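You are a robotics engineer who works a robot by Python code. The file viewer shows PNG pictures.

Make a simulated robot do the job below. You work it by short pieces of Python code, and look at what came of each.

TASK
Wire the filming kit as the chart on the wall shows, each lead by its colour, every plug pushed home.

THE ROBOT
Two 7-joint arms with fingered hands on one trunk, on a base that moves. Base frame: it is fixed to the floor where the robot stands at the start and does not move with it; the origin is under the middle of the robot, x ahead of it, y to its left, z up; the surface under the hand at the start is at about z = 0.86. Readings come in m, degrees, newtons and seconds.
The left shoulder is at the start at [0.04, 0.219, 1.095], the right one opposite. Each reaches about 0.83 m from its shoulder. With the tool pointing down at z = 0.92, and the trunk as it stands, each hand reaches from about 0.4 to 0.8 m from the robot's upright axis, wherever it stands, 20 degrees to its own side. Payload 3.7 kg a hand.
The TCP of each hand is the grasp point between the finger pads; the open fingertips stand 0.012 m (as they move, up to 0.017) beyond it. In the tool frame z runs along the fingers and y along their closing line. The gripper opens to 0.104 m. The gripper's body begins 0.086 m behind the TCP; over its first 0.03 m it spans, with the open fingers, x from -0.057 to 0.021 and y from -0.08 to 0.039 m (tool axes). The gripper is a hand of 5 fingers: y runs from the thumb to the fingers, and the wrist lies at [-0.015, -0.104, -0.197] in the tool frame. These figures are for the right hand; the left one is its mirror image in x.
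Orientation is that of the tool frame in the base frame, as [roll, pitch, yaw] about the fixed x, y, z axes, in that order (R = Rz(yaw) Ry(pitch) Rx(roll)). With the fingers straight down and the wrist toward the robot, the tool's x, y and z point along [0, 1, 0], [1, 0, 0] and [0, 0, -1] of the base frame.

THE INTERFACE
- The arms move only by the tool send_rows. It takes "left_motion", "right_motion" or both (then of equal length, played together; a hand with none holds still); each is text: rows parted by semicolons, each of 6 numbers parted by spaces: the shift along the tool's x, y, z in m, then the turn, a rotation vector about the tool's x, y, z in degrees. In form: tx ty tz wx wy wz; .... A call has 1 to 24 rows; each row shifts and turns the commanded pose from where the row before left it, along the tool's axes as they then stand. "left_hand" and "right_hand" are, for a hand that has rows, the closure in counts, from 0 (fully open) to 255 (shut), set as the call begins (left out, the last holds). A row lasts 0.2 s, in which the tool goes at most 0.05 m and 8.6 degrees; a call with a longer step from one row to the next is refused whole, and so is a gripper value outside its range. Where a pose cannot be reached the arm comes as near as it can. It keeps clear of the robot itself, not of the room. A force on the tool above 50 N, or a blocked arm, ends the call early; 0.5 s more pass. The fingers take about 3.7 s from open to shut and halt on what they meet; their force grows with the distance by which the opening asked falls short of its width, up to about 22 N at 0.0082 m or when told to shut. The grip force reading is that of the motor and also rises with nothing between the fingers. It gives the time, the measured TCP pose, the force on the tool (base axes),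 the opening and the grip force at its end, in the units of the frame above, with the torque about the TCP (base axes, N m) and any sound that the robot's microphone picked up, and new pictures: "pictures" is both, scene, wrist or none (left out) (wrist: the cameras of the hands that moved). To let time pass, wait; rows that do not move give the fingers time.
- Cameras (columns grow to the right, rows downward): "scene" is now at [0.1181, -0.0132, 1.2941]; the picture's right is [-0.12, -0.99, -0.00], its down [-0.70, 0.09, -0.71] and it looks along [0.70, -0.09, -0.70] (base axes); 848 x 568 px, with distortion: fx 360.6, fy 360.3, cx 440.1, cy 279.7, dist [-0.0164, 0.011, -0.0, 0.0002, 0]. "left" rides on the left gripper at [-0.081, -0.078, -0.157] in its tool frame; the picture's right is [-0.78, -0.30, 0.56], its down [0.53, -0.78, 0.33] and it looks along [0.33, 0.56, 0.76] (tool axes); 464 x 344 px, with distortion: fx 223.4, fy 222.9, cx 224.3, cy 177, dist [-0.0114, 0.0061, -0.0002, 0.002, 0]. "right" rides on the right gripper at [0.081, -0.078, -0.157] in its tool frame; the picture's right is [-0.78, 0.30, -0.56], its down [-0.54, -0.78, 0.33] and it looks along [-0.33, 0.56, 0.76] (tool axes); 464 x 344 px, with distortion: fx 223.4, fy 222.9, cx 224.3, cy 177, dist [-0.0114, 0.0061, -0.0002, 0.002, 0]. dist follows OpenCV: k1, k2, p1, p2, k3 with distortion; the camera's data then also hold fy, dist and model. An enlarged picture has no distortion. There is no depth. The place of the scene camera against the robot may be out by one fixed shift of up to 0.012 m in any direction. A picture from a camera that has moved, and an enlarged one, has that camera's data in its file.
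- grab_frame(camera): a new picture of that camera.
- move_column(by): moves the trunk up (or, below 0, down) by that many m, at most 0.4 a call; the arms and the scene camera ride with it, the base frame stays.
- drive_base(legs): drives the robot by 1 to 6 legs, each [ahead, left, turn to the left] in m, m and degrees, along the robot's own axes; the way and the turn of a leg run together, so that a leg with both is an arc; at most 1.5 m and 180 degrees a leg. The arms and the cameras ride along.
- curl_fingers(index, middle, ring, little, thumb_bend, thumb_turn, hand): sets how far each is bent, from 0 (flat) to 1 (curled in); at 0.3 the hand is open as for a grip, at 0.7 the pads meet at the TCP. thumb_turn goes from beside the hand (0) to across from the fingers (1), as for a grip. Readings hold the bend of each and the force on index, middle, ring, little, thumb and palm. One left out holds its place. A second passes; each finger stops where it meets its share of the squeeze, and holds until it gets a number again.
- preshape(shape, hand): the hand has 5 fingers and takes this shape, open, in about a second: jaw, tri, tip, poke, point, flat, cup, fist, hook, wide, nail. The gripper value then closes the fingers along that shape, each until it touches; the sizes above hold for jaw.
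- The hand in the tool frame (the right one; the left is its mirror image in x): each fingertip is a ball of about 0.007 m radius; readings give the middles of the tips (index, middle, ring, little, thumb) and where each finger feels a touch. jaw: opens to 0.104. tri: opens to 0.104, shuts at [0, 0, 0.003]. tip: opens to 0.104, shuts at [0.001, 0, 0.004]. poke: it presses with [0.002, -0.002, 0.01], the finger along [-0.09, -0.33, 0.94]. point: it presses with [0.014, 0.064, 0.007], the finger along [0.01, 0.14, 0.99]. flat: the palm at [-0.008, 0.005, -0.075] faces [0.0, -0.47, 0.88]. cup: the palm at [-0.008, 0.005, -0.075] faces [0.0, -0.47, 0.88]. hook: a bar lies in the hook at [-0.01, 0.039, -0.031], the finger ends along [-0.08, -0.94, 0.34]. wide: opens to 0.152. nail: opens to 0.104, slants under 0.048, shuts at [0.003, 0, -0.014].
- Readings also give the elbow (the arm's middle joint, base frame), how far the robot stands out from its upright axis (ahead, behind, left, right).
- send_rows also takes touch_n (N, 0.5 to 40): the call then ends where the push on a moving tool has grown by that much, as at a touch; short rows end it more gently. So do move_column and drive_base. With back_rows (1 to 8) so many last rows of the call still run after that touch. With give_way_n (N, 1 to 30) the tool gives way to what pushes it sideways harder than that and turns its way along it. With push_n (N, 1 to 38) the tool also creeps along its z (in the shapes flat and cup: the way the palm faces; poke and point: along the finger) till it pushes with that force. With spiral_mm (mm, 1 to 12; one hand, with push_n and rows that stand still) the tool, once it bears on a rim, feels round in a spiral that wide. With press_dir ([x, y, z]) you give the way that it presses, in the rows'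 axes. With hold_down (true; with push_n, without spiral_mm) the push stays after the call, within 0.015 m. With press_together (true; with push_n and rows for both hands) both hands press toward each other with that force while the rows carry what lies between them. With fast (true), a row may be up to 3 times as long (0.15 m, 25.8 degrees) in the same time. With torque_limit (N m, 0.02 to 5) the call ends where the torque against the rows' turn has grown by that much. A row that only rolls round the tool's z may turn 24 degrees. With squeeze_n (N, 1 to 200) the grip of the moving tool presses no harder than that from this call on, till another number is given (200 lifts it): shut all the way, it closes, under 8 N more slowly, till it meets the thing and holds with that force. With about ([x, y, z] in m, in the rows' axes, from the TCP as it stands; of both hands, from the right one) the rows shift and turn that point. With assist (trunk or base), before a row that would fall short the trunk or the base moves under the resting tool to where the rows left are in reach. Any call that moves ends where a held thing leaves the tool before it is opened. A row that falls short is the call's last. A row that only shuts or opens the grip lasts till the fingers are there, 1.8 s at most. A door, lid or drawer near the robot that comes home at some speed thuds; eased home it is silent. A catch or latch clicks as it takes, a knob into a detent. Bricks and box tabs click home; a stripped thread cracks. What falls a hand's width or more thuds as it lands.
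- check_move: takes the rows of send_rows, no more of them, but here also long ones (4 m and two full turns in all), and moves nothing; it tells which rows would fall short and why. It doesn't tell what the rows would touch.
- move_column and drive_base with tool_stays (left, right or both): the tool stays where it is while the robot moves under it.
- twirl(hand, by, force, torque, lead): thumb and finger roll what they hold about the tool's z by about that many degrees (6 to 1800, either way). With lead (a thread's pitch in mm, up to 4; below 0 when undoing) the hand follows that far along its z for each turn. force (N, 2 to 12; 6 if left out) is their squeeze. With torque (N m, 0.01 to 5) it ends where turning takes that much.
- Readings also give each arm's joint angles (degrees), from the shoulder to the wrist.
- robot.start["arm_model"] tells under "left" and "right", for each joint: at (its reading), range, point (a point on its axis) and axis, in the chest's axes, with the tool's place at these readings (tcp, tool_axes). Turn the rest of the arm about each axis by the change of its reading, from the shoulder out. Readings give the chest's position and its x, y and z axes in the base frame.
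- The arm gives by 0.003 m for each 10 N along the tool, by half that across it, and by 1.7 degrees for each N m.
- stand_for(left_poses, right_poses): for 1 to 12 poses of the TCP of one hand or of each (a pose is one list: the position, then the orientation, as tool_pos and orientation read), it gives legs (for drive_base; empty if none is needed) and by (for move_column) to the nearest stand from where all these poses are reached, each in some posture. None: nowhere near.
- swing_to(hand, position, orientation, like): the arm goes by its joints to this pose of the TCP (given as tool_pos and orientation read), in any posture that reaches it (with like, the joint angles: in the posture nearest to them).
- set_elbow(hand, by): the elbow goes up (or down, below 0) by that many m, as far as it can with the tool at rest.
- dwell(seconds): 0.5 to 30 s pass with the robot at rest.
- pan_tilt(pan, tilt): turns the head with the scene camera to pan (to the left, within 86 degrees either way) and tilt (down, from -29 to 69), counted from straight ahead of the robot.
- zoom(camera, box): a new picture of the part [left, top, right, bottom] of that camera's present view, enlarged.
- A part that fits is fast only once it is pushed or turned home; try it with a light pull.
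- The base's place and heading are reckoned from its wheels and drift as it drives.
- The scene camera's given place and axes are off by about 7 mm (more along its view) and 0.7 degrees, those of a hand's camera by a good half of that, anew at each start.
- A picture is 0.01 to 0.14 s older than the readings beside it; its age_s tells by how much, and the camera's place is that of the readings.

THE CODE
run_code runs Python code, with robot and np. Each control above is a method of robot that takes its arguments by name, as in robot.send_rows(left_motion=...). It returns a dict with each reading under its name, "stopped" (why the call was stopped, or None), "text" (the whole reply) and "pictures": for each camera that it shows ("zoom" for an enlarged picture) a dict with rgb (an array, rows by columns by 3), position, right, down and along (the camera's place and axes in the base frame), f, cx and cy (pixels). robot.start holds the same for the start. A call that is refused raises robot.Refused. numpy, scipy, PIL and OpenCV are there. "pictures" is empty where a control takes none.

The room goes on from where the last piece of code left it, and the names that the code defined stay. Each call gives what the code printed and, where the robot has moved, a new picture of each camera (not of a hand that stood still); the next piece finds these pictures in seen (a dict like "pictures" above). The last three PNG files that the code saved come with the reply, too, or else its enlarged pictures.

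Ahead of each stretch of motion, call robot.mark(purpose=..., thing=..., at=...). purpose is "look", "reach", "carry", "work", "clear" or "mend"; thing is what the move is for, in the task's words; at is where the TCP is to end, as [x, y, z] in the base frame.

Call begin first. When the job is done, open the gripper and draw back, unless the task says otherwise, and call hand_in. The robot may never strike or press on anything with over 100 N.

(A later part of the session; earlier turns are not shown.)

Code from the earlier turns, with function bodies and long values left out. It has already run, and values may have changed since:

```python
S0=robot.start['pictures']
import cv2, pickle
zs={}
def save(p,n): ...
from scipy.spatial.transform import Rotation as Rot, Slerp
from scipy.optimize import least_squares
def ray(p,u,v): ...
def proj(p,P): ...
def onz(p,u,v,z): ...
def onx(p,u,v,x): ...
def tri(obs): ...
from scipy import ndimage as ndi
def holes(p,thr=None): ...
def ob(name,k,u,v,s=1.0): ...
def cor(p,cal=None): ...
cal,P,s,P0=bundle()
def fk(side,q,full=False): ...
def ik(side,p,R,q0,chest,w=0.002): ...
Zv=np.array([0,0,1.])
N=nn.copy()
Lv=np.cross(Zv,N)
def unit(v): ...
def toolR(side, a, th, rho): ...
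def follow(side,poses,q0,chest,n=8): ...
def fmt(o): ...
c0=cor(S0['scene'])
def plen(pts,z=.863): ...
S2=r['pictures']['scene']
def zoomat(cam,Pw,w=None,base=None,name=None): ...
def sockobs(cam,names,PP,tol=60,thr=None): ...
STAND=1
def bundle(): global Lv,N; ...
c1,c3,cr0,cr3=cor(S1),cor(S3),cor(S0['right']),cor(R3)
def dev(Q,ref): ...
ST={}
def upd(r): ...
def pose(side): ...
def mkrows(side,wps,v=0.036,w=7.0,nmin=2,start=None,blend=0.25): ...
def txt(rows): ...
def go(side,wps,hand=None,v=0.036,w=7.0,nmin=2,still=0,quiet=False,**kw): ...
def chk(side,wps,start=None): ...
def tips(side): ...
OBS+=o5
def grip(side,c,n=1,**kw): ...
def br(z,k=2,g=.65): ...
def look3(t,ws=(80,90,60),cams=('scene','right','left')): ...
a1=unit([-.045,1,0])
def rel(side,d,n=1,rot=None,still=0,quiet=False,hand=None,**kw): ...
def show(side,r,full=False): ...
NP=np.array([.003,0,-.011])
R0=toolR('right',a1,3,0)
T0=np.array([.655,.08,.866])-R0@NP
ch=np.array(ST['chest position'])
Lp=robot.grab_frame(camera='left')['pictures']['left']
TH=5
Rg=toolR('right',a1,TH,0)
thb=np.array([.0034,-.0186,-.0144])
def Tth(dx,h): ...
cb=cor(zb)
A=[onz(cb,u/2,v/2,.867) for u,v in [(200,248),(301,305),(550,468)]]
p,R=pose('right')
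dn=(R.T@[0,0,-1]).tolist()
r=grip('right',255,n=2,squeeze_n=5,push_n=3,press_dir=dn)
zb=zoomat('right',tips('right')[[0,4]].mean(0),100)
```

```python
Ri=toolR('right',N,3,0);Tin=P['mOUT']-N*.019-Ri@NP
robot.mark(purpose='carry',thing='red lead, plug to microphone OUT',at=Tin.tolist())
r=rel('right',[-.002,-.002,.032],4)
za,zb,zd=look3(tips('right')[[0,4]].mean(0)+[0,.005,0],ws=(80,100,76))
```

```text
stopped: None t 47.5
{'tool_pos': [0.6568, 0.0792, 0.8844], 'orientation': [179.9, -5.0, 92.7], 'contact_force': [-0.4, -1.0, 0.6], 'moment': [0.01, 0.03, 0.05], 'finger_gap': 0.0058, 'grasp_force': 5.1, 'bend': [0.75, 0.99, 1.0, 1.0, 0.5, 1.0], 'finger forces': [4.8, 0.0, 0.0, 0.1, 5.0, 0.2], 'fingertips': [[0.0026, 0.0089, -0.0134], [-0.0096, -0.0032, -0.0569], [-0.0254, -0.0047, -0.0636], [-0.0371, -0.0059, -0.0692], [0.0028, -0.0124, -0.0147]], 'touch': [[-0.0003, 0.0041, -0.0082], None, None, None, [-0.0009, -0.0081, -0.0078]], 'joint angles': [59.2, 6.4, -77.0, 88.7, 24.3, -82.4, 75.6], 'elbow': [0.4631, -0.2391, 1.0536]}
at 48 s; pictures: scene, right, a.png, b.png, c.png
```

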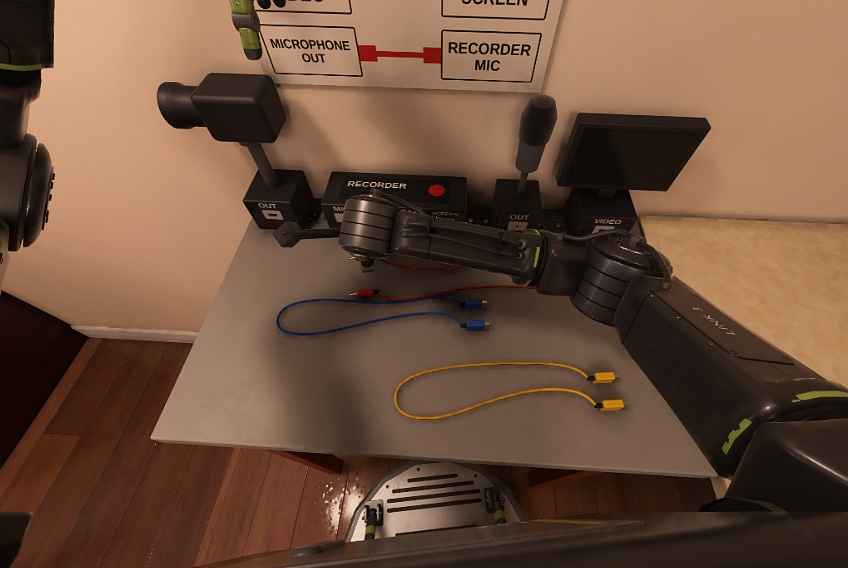

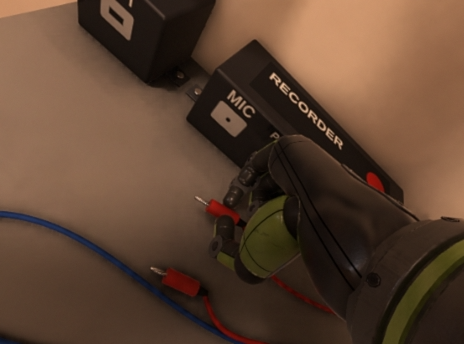

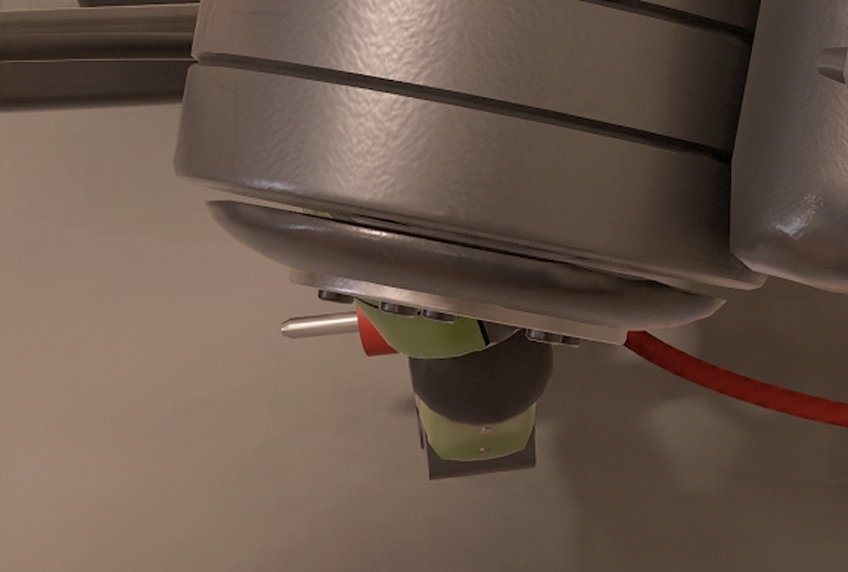

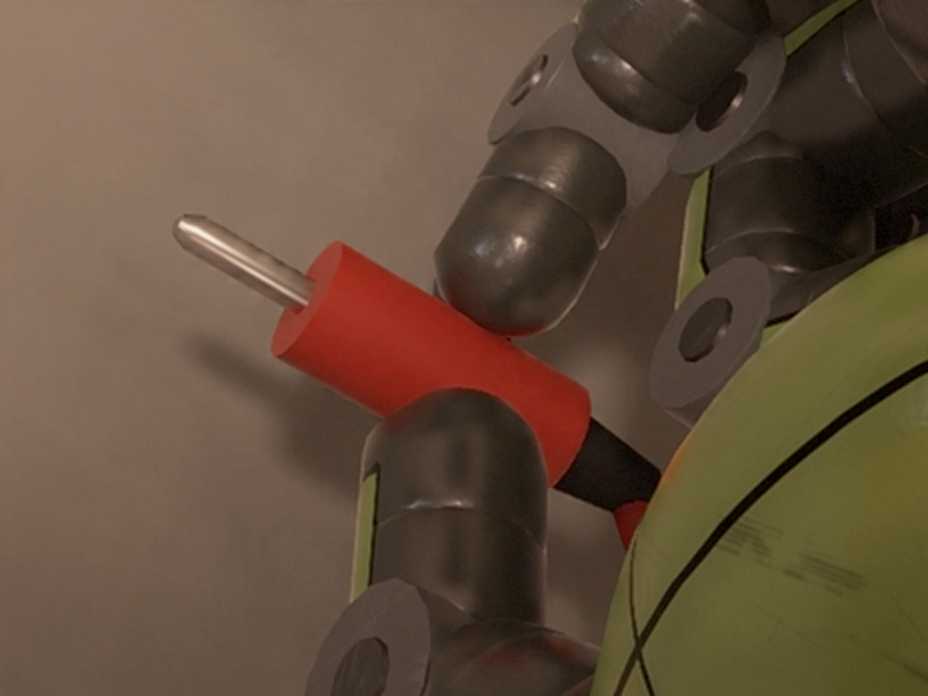

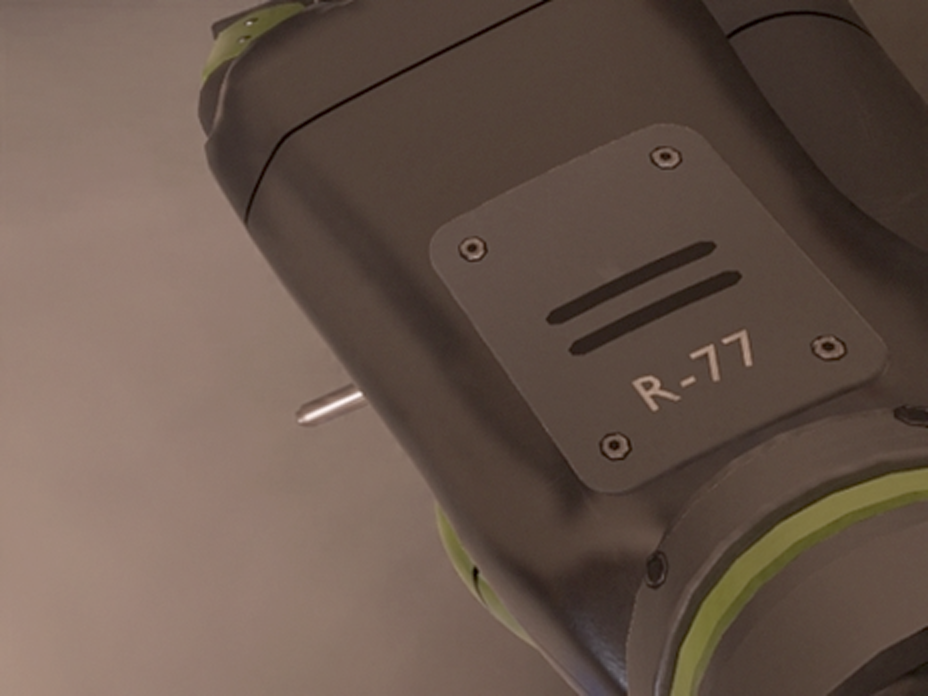

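```python
RR=.0062
def fitred(views,tip0,a0,verbose=True):
    # views: list of (pic,scale,[(kind,s,u,v)],shift_sigma_m); s = distance behind the pin's tip
    a0=unit(a0);e1=unit(np.cross(a0,Zv));e2=np.cross(a0,e1);cs=[cor(v[0]) for v in views]
    def f(x):
        T=x[:3];a=unit(a0+x[3]*e1+x[4]*e2);r=[]
        for i,(z,k,obs,sg) in enumerate(views):
            c=cs[i];sh=x[5+3*i:8+3*i];r+=list(sh/sg);T1=T+sh;dist=(T1-c['position'])@c['along'];m=c['f']/dist
            for kind,s,u,v in obs:
                u/=k;v/=k;o,d=ray(c,u,v)
                if kind=='pt': r+=list(proj(c,T1-a*s)-[u,v])
                else:
                    n=unit(np.cross(a,d));dd=(T1-o)@n
                    if kind=='line': r.append(dd*m)
                    elif kind=='sil': r.append((abs(dd)-RR)*m)
        return np.array(r)/1.0
    s=least_squares(f,np.r_[tip0,0,0,np.zeros(3*len(views))],x_scale=.001)
    a=unit(a0+s.x[3]*e1+s.x[4]*e2)
    if verbose: print('res',s.fun.round(1),'sd deg',np.degrees(np.sqrt(np.diag(np.linalg.inv(s.jac.T@s.jac))[3:5])).round(1))
    return s.x[:3],a
T,a=fitred([(zb,2,[('pt',0,176,226),('pt',.0135,308,299),('sil',0,345,244),('sil',0,282,362),('sil',0,580,384),('sil',0,380,415),('line',0,620,474)],.0005),
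            (za,1,[('pt',0,280,329),('line',0,357,322),('sil',0,368,356),('sil',0,394,353)],.001),
            (zd,2,[('pt',0,296,418),('line',0,360,395)],.001)],tips('right')[[0,4]].mean(0)+[0,.03,0],[0,1,0])
p,R=pose('right');print(T,a,'tool',R.T@(T-p),R.T@a)
```

```text
res [-0.7 -0.7 -0.6  1.1 -0.3 -1.  -0.4 -0.9 -0.9 -2.8 -1.8  1.4  1.5 -0.4  1.  -0.   0.4 -1.6 -0.8 -0.7 -0.2  1.9  0.2  0.8  0.5 -1. ] sd deg [1.4 2.6]
[0.6571 0.1117 0.8873] [-0.0038  0.9979 -0.0647] tool [ 0.0325  0.0018 -0.0001] [0.9875 0.043  0.1514]
at 48 s; pictures: none, as the robot has not moved
```

```python
print(proj(cor(zb),tips('right')[[0,4]])*2, [2*zb['f']*.007/np.linalg.norm(t-cor(zb)['position']) for t in tips('right')[[0,4]]])
FT=[(zb,tips('right')[0],258,129),(zb,tips('right')[4],228,240)]
NP=np.array([.001,-.002,-.009])
Ri=toolR('right',N,7,1)
Rm=toolR('right',[.7,.7,0],6,0)
W1=np.array([.625,-.05,.925])-Rm@NP
W2=P['mOUT']-N*.075+[0,0,.005]-Ri@NP
chk('right',[(W1,Rm),(W2,Ri)])
r=go('right',[(W1,Rm),(W2,Ri)],v=.03,w=6.5)
p,R=pose('right')
za,zb,zd=look3(p+R@NP+N*.02,ws=(110,150,76))
```

```text
[[539.8218 281.1509]
 [479.704  486.2928]] [np.float64(75.68015901337891), np.float64(79.94731475555204)]
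every row is in reach
right fingertips at the last pose, as now bent (base frame): [[0.612, -0.193, 0.914], [0.597, -0.179, 0.957], [0.581, -0.175, 0.962], [0.568, -0.172, 0.965], [0.615, -0.172, 0.917]]
stopped: None t 52.1
{'tool_pos': [0.6129, -0.1842, 0.9015], 'orientation': [-179.2, -6.9, -9.3], 'contact_force': [0.0, 0.6, -1.0], 'moment': [0.04, -0.06, -0.02], 'finger_gap': 0.0058, 'grasp_force': 4.6, 'bend': [0.75, 0.99, 1.0, 1.0, 0.5, 1.0], 'finger forces': [4.9, 0.0, 0.0, 0.0, 5.0, 0.0], 'fingertips': [[0.0026, 0.0089, -0.0134], [-0.0096, -0.0032, -0.0569], [-0.0254, -0.0047, -0.0636], [-0.0371, -0.0059, -0.0692], [0.0028, -0.0124, -0.0147]], 'touch': [[0.0001, 0.0037, -0.0077], None, None, None, [-0.0012, -0.0088, -0.0081]], 'joint angles': [78.1, 26.4, -95.2, 96.5, 65.6, -115.6, 171.1], 'elbow': [0.4764, -0.3426, 1.148]}
at 52 s; pictures: scene, right, a.png, b.png, c.png
```

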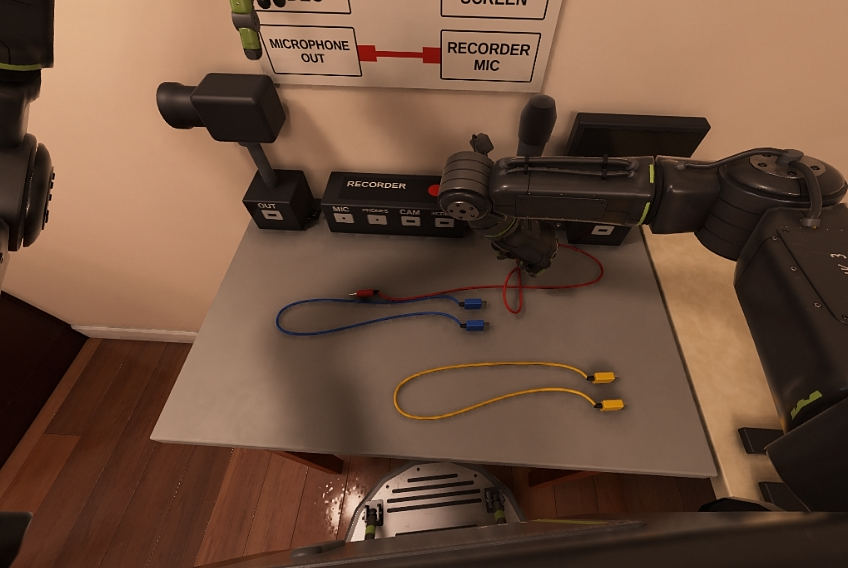

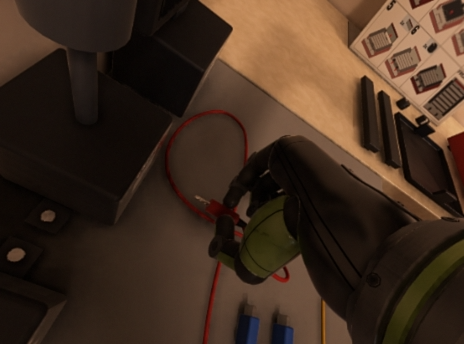

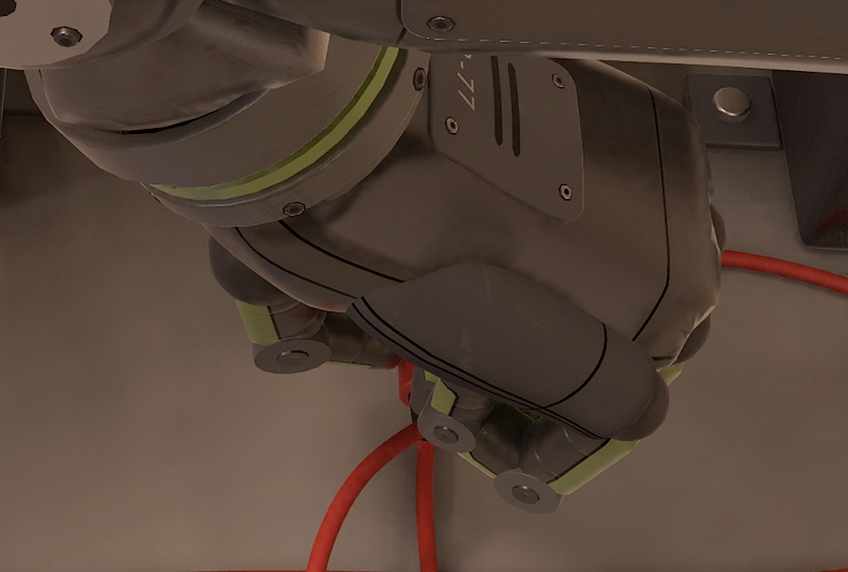

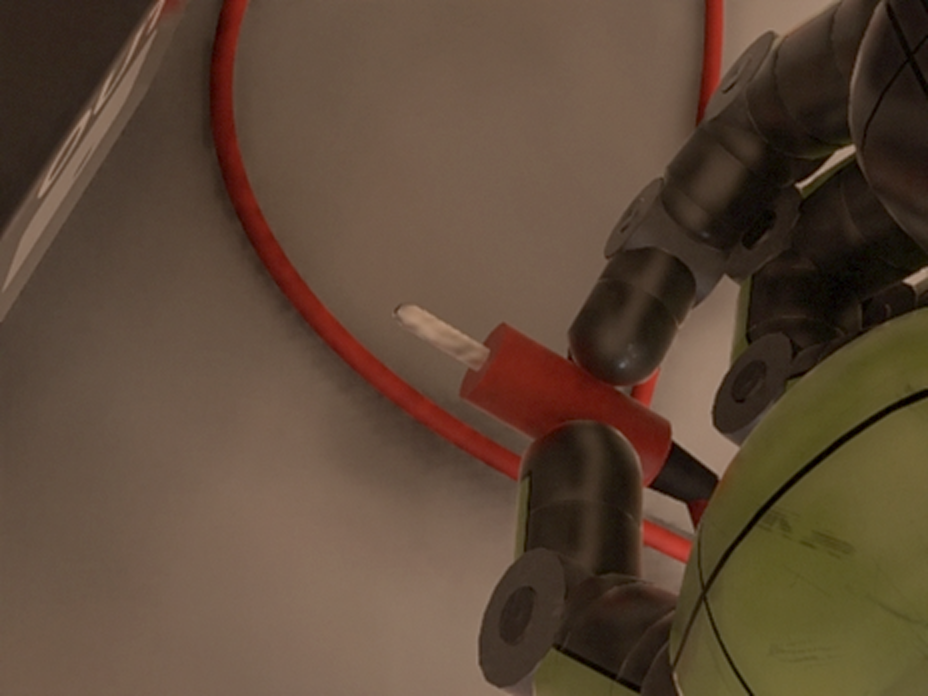

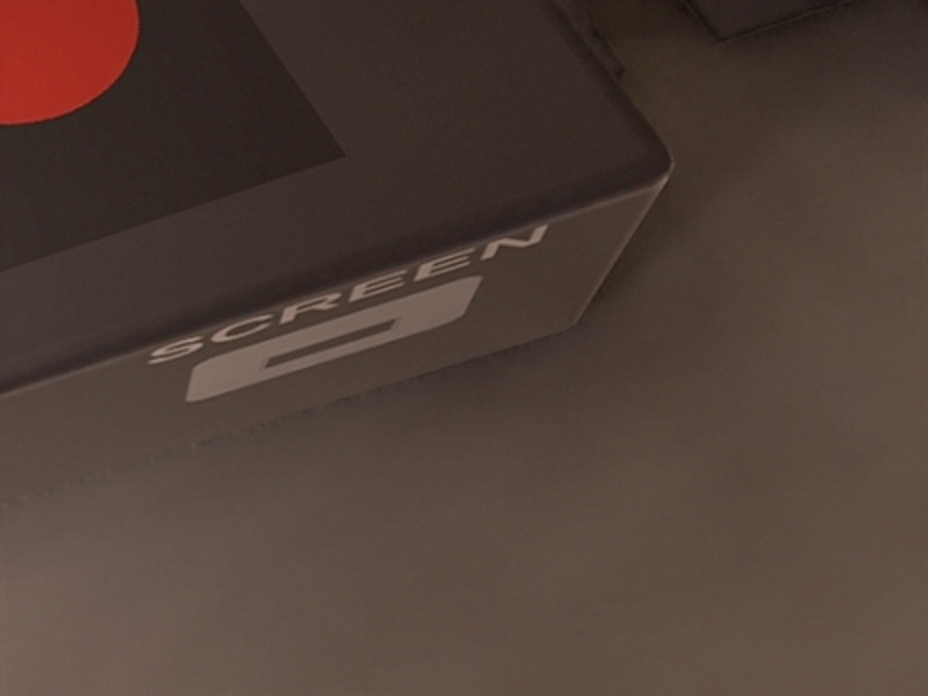

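```python
print(R.T@(zb['position']-p),R.T@zb['along'],R.T@zb['right'])
p_,R_=np.array(robot.start['right_tool_pos']),Rot.from_euler('xyz',robot.start['right_orientation'],degrees=True).as_matrix()
print(R_.T@(S0['right']['position']-p_),R_.T@S0['right']['along'],R_.T@S0['right']['right'])
zp=zoomat('right',p+R@NP+N*.006,78);save(br(zp),'a')
zq=zoomat('right',P['mOUT'],76);save(br(zq),'b');print(proj(cor(zq),P['mOUT'])*2)
print(proj(cor(zp),tips('right')[[0,4]])*2)
```

```text
[ 0.0803 -0.0786 -0.1574] [-0.3335  0.555   0.7619] [-0.7762  0.297  -0.5562]
[ 0.0822 -0.0778 -0.1588] [-0.3347  0.5554  0.7612] [-0.7758  0.2961 -0.5572]
[472.6315 354.7995]
[[598.7006 235.4469]
 [518.7618 496.9778]]
at 52 s; pictures: a.png, b.png
```

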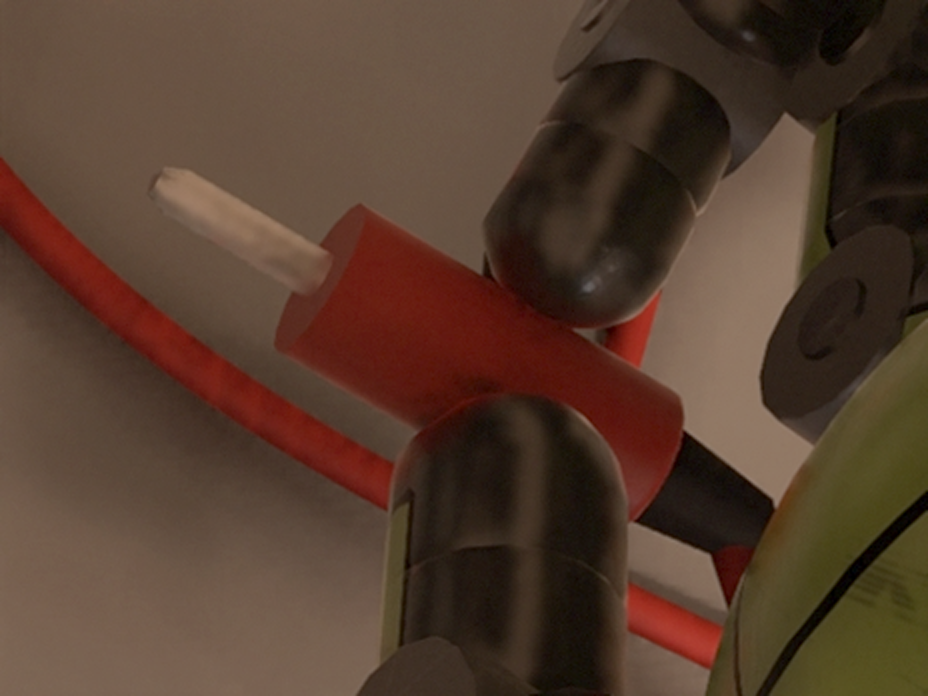

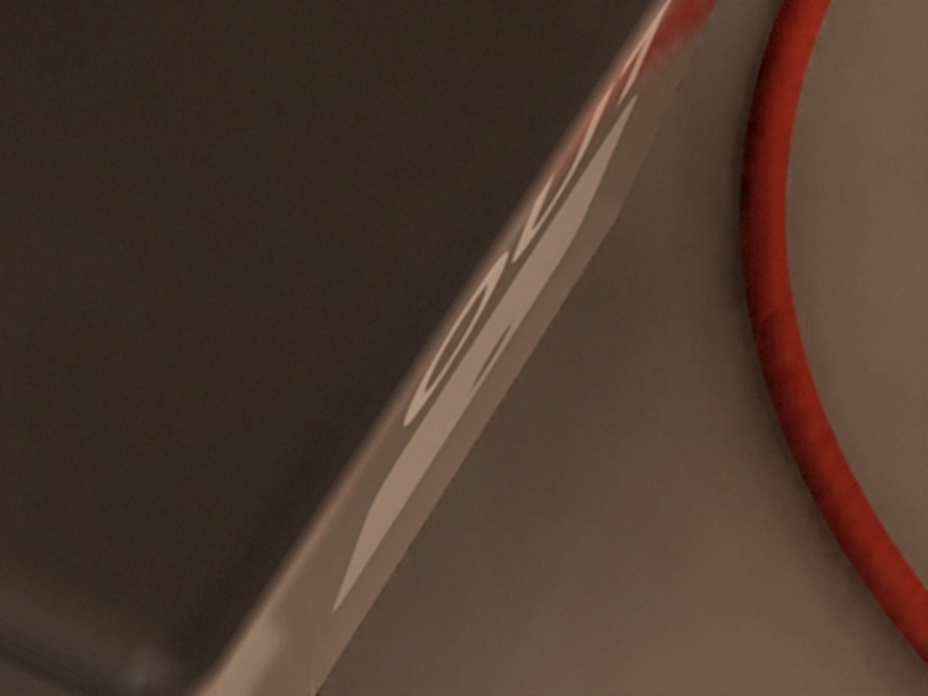

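```python
def redness(z):
    g=z['rgb'].astype(float)+3;return g[...,0]/g.sum(2)
def redmodel(T,a,D=.012,s0=.014,s1=.042):
    e1=unit(np.cross(a,Zv));e2=np.cross(a,e1);t=np.linspace(0,2*np.pi,49)[:,None];C=np.cos(t)*e1+np.sin(t)*e2
    return [T-a*s+C*r_ for s,r_ in [(0,.0007),(.002,.00175),(s0,.00175),(s0,D/2),(s1,D/2),(s1,.004),(.052,.0028)]]
def overlay(z,curves,k=2,hulls=(),img=None):
    im=br(z,k).copy() if img is None else img;c=cor(z);ps=[(np.atleast_2d(proj(c,C))+.5)*k-.5 for C in curves]
    for q in ps: cv2.polylines(im,[np.round(q*16).astype(np.int32)],True,(0,255,255),1,cv2.LINE_AA,4)
    for h in hulls: cv2.polylines(im,[cv2.convexHull(np.round(np.vstack([ps[i] for i in h])*16).astype(np.int32))],True,(0,255,0),1,cv2.LINE_AA,4)
    return im
c=cor(zs['red2']);A=onz(c,92,419,.8665);B=onz(c,438,375,.8665);print(np.linalg.norm(A-B))
save(overlay(zs['red2'],redmodel(A,unit(A-B)),2,[(3,4)])[600:1000,100:1000],'b')
RR=.006
T,a=fitred([(zp,2,[('pt',0,153,183),('pt',.014,319,276),('sil',0,375,213),('sil',0,470,272),('sil',0,290,355),('sil',0,395,419),('sil',0,665,386),('pt',.052,757,532)],.0001)],p+R@NP+N*.03,N)
print(T,a,'tool',R.T@(T-p),R.T@a,R.T@(T-a*.033-p))
save(overlay(zp,redmodel(T,a),2,[(3,4)]),'a')
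```

```text
0.05184510132131899
res [-0.  -0.  -0.   0.3 -0.8 -0.2  0.7  1.  -0.5 -0.6  0.7 -0.4 -0.1  0.2] sd deg [1.2 2.5]
[ 0.6406 -0.1931  0.8982] [ 0.9594 -0.2527 -0.1256] tool [0.0282 0.0044 0.0067] [0.9653 0.0977 0.242 ] [-0.0037  0.0012 -0.0013]
at 52 s; pictures: b.png, a.png
```

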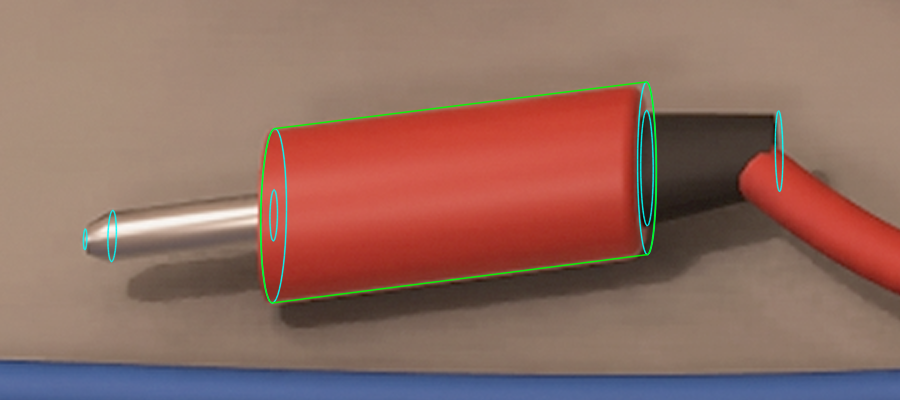

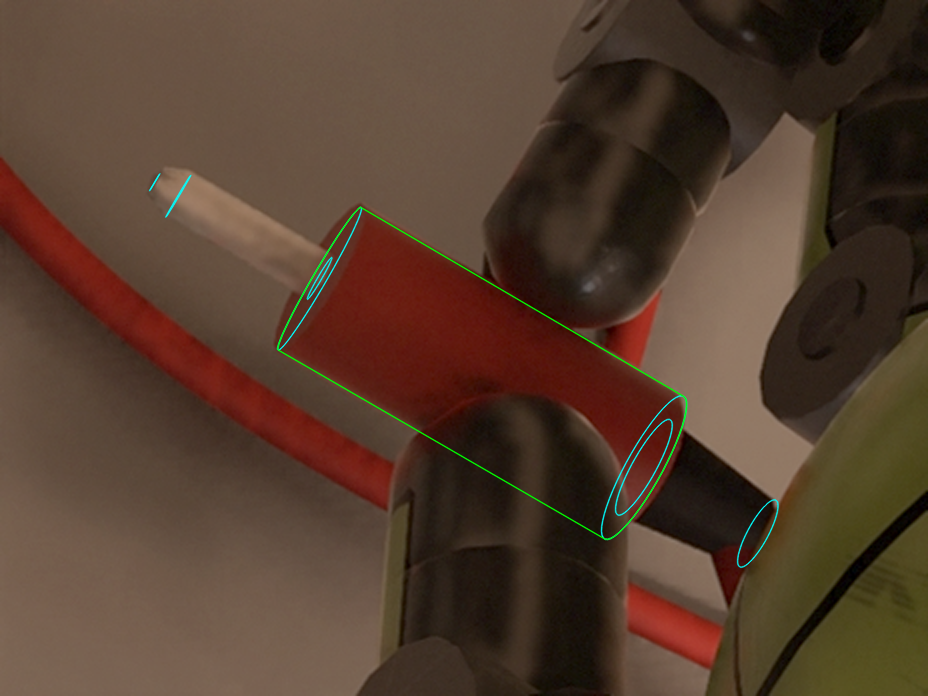

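```python
def avgzoom(cam,Pw,w,n=5):
    b=robot.grab_frame(camera=cam)['pictures'][cam];zz=[zoomat(cam,Pw,w,b) for i in range(n)]
    z=dict(zz[0]);z['rgbf']=np.mean([q['rgb'].astype(float) for q in zz],0);z['rgb']=z['rgbf'].round().astype(np.uint8);z['stand']=STAND
    return z
def crop(z,u0,v0,w,h,k,lo=None,hi=None):
    g=z.get('rgbf',z['rgb'].astype(float))[v0:v0+h,u0:u0+w];lo=g.min() if lo is None else lo;hi=np.percentile(g,99) if hi is None else hi
    return cv2.resize(np.clip(255*np.clip((g-lo)/(hi-lo),0,1)**.7,0,255).astype(np.uint8),None,fx=k,fy=k,interpolation=cv2.INTER_CUBIC)
zp=avgzoom('right',p+R@NP+N*.006,78)
save(crop(zp,60,70,150,120,7),'a')
```

```text
at 52 s; pictures: a.png
```

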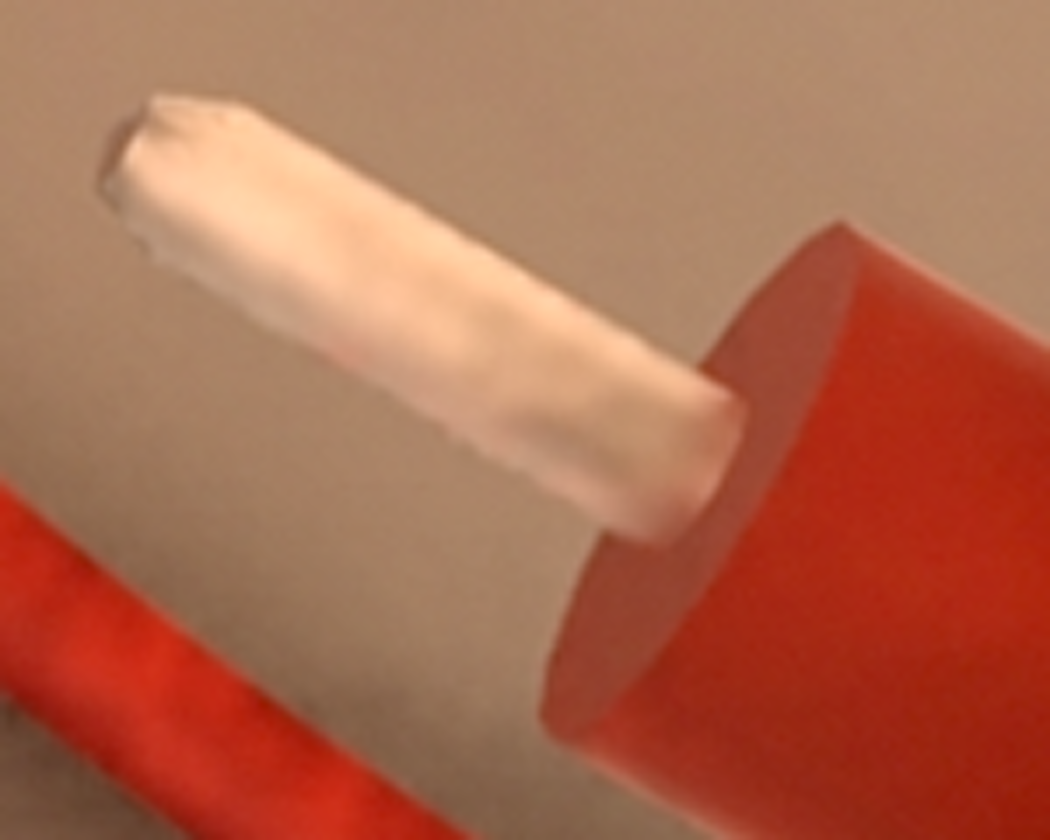

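```python
def segdist(Q,u):
    A=Q[:-1];B=Q[1:];d=B-A;t=np.clip(((u-A)*d).sum(1)/((d*d).sum(1)+1e-12),0,1);e=A+t[:,None]*d-u;i=np.argmin((e*e).sum(1))
    return np.linalg.norm(e[i])*np.sign(d[i,0]*e[i,1]-d[i,1]*e[i,0])
def fitred(views,tip0,a0,prior=None,verbose=True):
    a0=unit(a0);e1=unit(np.cross(a0,Zv));e2=np.cross(a0,e1);cs=[cor(v[0]) for v in views]
    def f(x):
        T=x[:3];a=unit(a0+x[3]*e1+x[4]*e2);r=[]
        for i,(z,obs,sg) in enumerate(views):
            c=cs[i];sh=x[5+3*i:8+3*i];r+=list(sh/sg);T1=T+sh;dist=(T1-c['position'])@c['along'];m=c['f']/dist
            M=redmodel(T1,a)
            for kind,s,u,v in obs:
                o,d=ray(c,u,v)
                if kind=='pt': r+=list((proj(c,T1-a*s)-[u,v])*(.4 if s>.05 else 1))
                elif kind=='rim': r.append(segdist(proj(c,M[s]),np.array([u,v])))
                else:
                    n=unit(np.cross(a,d));dd=(T1-o)@n
                    r.append(dd*m if kind=='line' else (abs(dd)-(s or RR))*m)
        if prior: r+=list(prior(T,a))
        return np.array(r)
    s=least_squares(f,np.r_[tip0,0,0,np.zeros(3*len(views))],x_scale=.001)
    a=unit(a0+s.x[3]*e1+s.x[4]*e2)
    if verbose: print('res',s.fun.round(1),'sd deg',np.degrees(np.sqrt(np.diag(np.linalg.inv(s.jac.T@s.jac))[3:5])).round(1))
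    return s.x[:3],a
def px(kind,s,pts,k=2,u0=0,v0=0): return [(kind,s,u0+(u+.5)/k-.5,v0+(v+.5)/k-.5) for u,v in pts]
obs=px('rim',3,[(840,220),(790,255),(745,305),(705,362),(605,535),(565,615),(545,680),(548,730),(590,735),(650,668),(715,580),(770,490),(825,375),(855,290)],7,60,70)
obs+=px('pt',0,[(124,148)],7,60,70)+px('sil',.00175,[(300,138),(680,363),(230,300),(580,505)],7,60,70)+px('sil',0,[(470,272),(395,419),(665,386)])+px('pt',.052,[(757,532)])+px('rim',4,[(684,430),(665,483),(645,508)])
T,a=fitred([(zp,obs,.0001)],T,a)
print(T,a,'tool',R.T@(T-p),R.T@a,R.T@(T-a*.033-p))
save(overlay(zp,redmodel(T,a),2,[(3,4)]),'a')
cq=cor(zq);H=onz(cq,246.2,179.2,P['mOUT'][2]);print('hole',H,dev(H,'mOUT'),'tip',dev(T,'mOUT'),'axis',a@N,a@Lv,a[2])
cp=cor(zp)
for z_ in [.9,.905,.91]: print(dev(onz(cp,77.3,90.7,z_),'mOUT'))
print(R.T@(cp['position']-p))
for i,(u,v,rad) in {0:(589,224,104),4:(507,514,119)}.items():
    o,d=ray(cp,u/2,v/2);t=tips('right')[i];dist=(t-o)@d;print(i,R.T@(o+d*dist-t),dist,rad/2/zp['f']*((t-o)@cp['along']))
```

```text
res [-0.   0.   0.  -1.  -0.6 -0.5 -0.2  0.2 -0.4 -0.4  0.2 -0.9  0.   0.1  0.1  0.4  0.3 -0.9 -1.7  0.5  0.6 -0.5 -0.6 -1.5  0.  -0.2 -1.6 -0.4  0.4 -0.9  0.4] sd deg [0.3 0.4]
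[ 0.6424 -0.1905  0.9044] [ 0.979  -0.2038 -0.0064] tool [0.0302 0.0015 0.0008] [0.9911 0.0447 0.1258] [-0.0025  0.     -0.0034]
hole [ 0.6867 -0.194   0.9059] [-0.001 -0.     0.   ] tip [-0.045 -0.004 -0.002] axis 0.9989256941554423 -0.04589764888407673 -0.006392447339005214
[-0.046 -0.006 -0.006]
[-0.046 -0.004 -0.001]
[-0.045 -0.001  0.004]
[ 0.0817 -0.0821 -0.1612]
0 [0.001  0.0005 0.0002] 0.1907408513931042 0.00743066345603636
4 [ 0.0001 -0.0012  0.0006] 0.1804054706409331 0.007925792113812277
at 52 s; pictures: a.png
```

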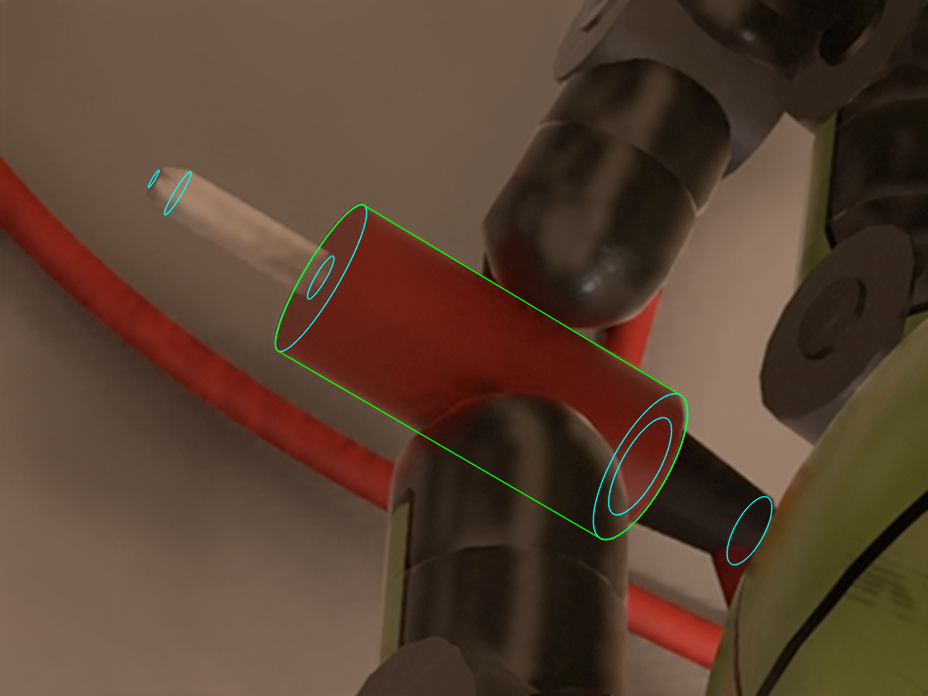

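```python
def onface(c,u,v):
    o,d=ray(c,u,v);return o+d*((P['mOUT']-o)@N)/(d@N)
def plate(z,uv):
    g=z['rgb'].astype(float).mean(2);m=ndi.binary_fill_holes(g>62);l,n=ndi.label(m);m=(l==l[int(uv[1]),int(uv[0])]).astype(np.uint8)
    cn=cv2.findContours(m,cv2.RETR_EXTERNAL,cv2.CHAIN_APPROX_NONE)[0][0][:,0,:].astype(float);c=cor(z)
    return np.array([onface(c,u,v) for u,v in cn[::3]])-onface(c,*uv)
PL=plate(zs['s4'],(401.5,305.3));print((PL@Lv).min(),(PL@Lv).max(),PL[:,2].min(),PL[:,2].max())
save(overlay(zq,[H+PL]),'a')
zb2=zoomat('right',(P['b1b']+P['b2b'])/2+[0,-.035,0],90);save(br(zb2),'b')
zb3=zoomat('right',P['mOUT']+N*.04+Lv*.065-Zv*.04,90);save(br(zb3),'c')
print(zq['f'],zq['cx'],zq['cy'],zp['f'],zp['cx'],zp['cy'],zp['rgb'].shape,zq['position'],zp['position'])
```

```text
-0.01697961410911272 0.016988690620230118 -0.011710450266504524 0.012229217134261061
1352.2 732.7 204.4 1326.1 252.1 -26.0 (348, 464, 3) [ 0.6851 -0.1186  1.0685] [ 0.6851 -0.1186  1.0685]
at 52 s; pictures: a.png, b.png, c.png
```

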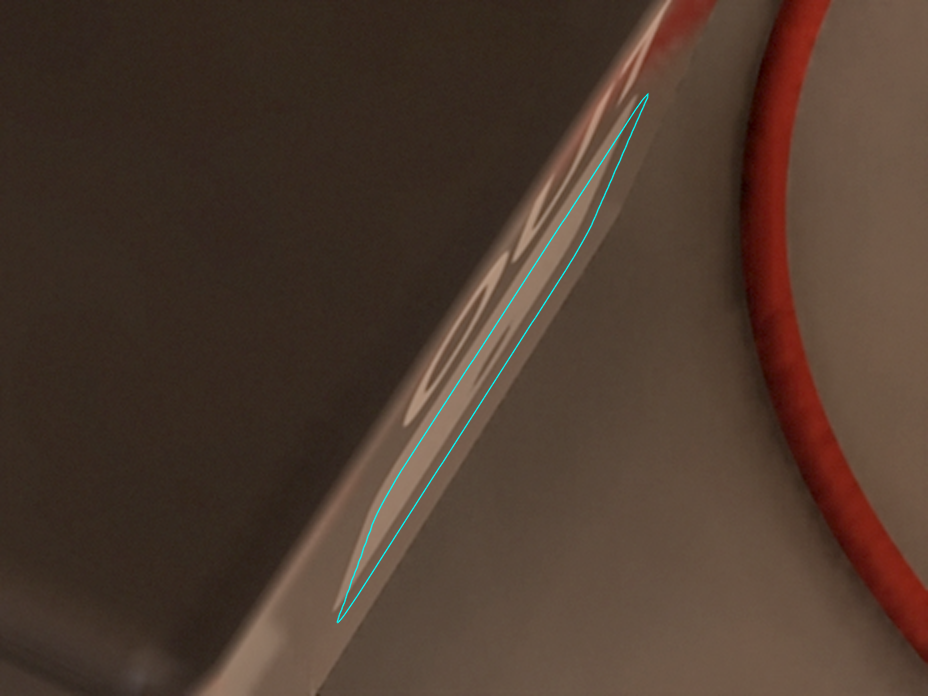

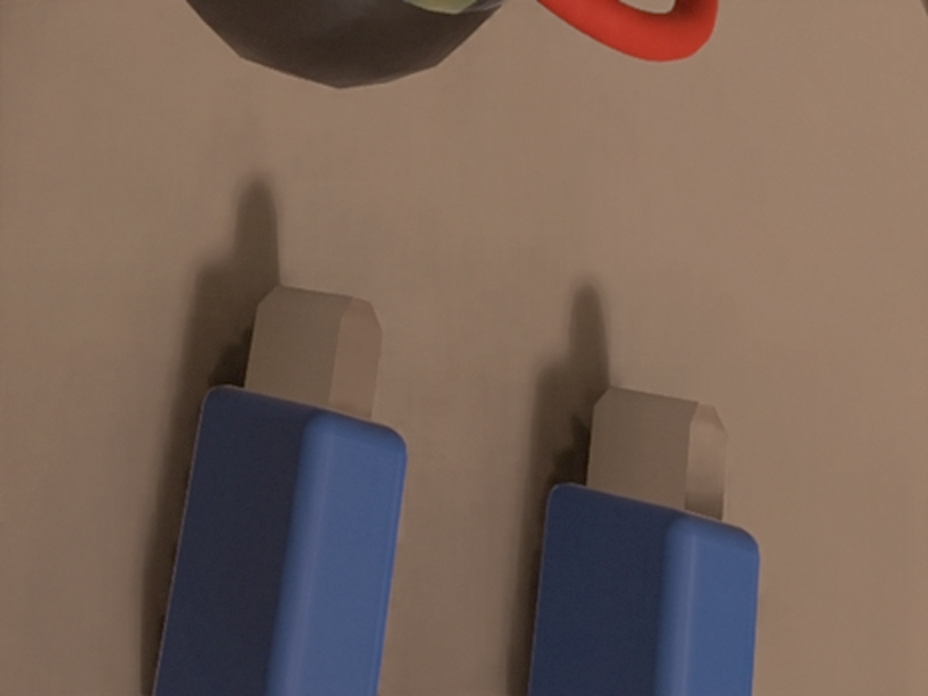

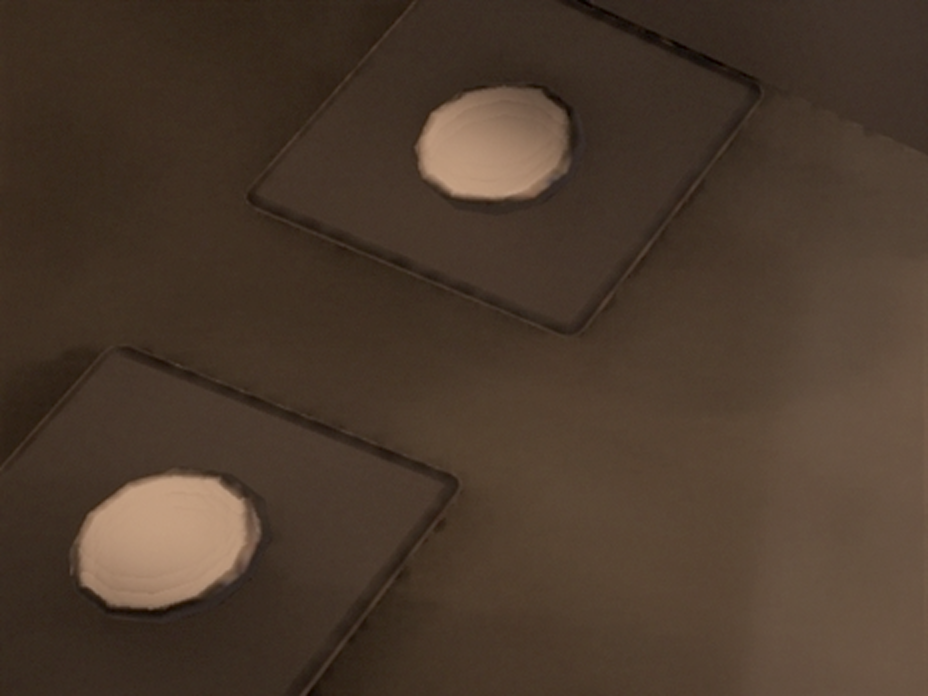

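```python
OBS.append(('mOUT',zq,246.2,179.2,1.0));zq['stand']=1
def relabout(side,d,rot,pt,n,**kw):
    # shift point pt (world) by d and turn by rot (deg, world) about it, relative to the commanded pose
    p,R=pose(side);Q=Rot.from_rotvec(np.radians(rot)).as_matrix()
    p1=pt+np.array(d)+Q@(p-pt)
    return go(side,[(p1,Q@R)],nmin=n,**kw)
tipW=onz(cp,77.3,90.7,.909);tipT=R.T@(tipW-p);print(tipT)
d=(H-N*.006)-tipW;print(d)
r=relabout('right',d,[0,0,2.6],tipW,7)
p,R=pose('right');print(dev(p+R@tipT,'mOUT'))
zp=avgzoom('right',p+R@tipT,150);save(br(zp),'a')
```

```text
[ 0.0315 -0.001  -0.0037]
[ 0.0374 -0.0048 -0.0031]
stopped: None t 53.9
{'tool_pos': [0.6483, -0.1891, 0.8975], 'orientation': [-179.2, -7.1, -6.8], 'contact_force': [-0.9, -0.9, -0.7], 'moment': [0.0, 0.01, -0.01], 'finger_gap': 0.0058, 'grasp_force': 4.6, 'bend': [0.75, 0.99, 1.0, 1.0, 0.5, 1.0], 'finger forces': [4.1, 0.0, 0.0, 0.0, 4.3, 0.0], 'fingertips': [[0.0041, 0.0092, -0.0143], [-0.0096, -0.0032, -0.0569], [-0.0254, -0.0047, -0.0636], [-0.0371, -0.0059, -0.0692], [0.0024, -0.0142, -0.0141]], 'touch': [[-0.0013, 0.0036, -0.0079], None, None, None, [-0.0003, -0.0088, -0.0089]], 'joint angles': [83.8, 23.9, -103.2, 88.6, 68.0, -107.2, 164.9], 'elbow': [0.4832, -0.3352, 1.1744]}
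[-0.009  0.    -0.001]
at 54 s; pictures: scene, right, a.png
```

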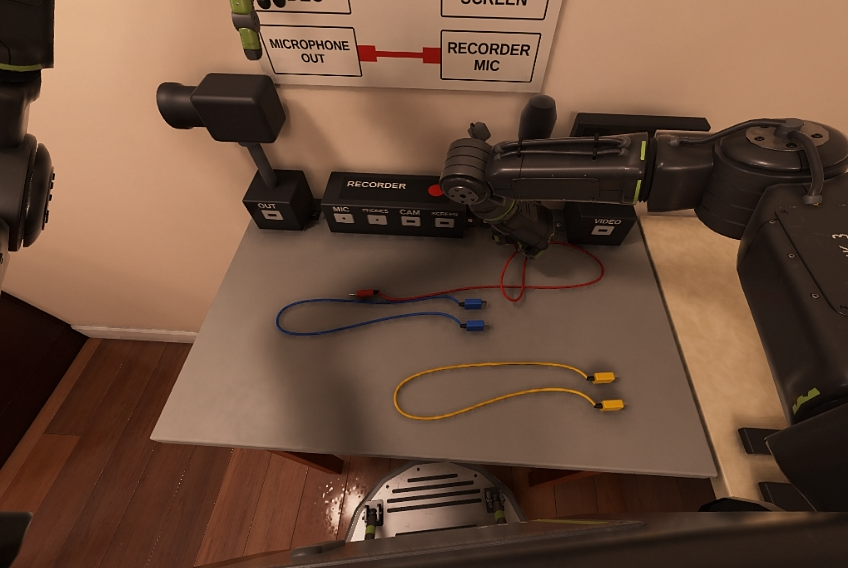

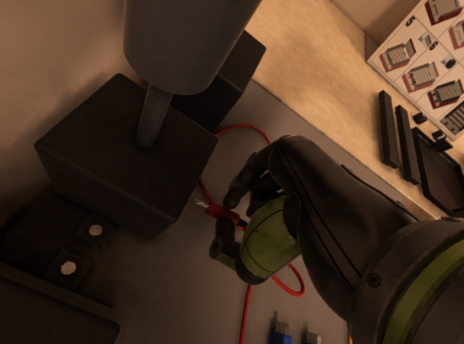

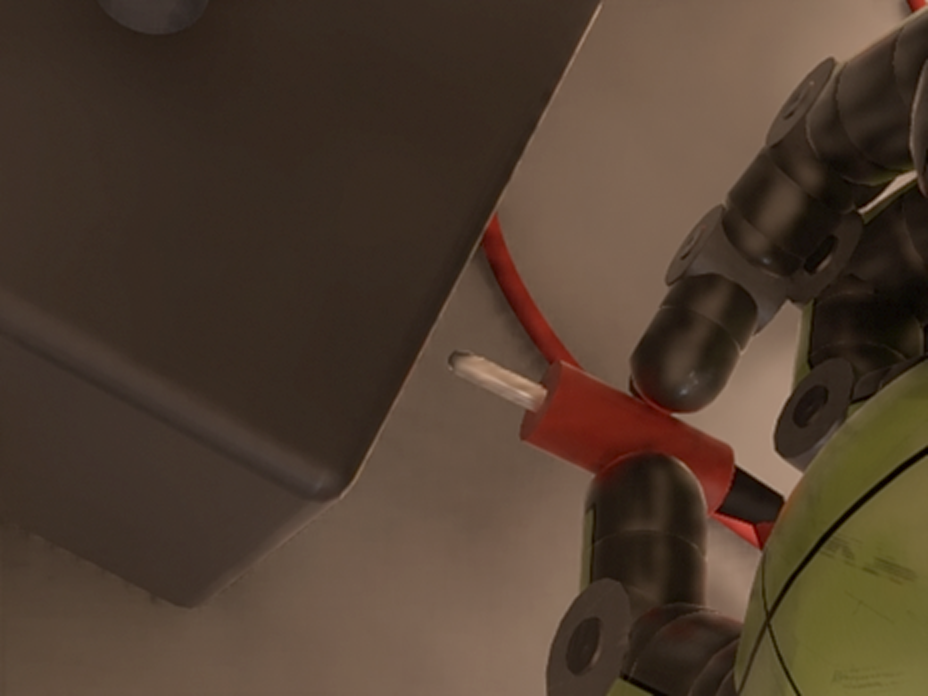

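```python
robot.mark(purpose='work',thing='red plug into microphone OUT',at=(p+N*.022).tolist())
r=rel('right',N*.014+Zv*.0004,7,touch_n=2)
p,R=pose('right');print(dev(p+R@tipT,'mOUT'))
zp=avgzoom('right',p+R@tipT,150,2);save(br(zp),'a')
```

```text
stopped: stopped in row 7 (right hand): the force on the tool changed by as much as was asked; the commanded pose now lies on the row's line, as far along as the tool got t 56.0
{'tool_pos': [0.6613, -0.1916, 0.8981], 'orientation': [-179.2, -7.1, -6.9], 'contact_force': [-0.8, -0.9, -1.1], 'moment': [0.03, 0.03, -0.03], 'finger_gap': 0.0059, 'grasp_force': 5.1, 'bend': [0.75, 0.99, 1.0, 1.0, 0.5, 1.0], 'finger forces': [5.4, 0.1, 0.0, 0.0, 4.8, 0.1], 'fingertips': [[0.0041, 0.0092, -0.0143], [-0.0096, -0.0032, -0.0569], [-0.0254, -0.0047, -0.0636], [-0.0371, -0.0059, -0.0692], [0.0031, -0.0143, -0.0133]], 'touch': [[0.0041, 0.0033, -0.0083], None, None, None, [0.0007, -0.0085, -0.0079]], 'joint angles': [83.9, 23.2, -103.0, 85.7, 67.5, -106.6, 162.8], 'elbow': [0.489, -0.3306, 1.176]}
[ 0.004  0.    -0.   ]
at 56 s; pictures: scene, right, a.png
```

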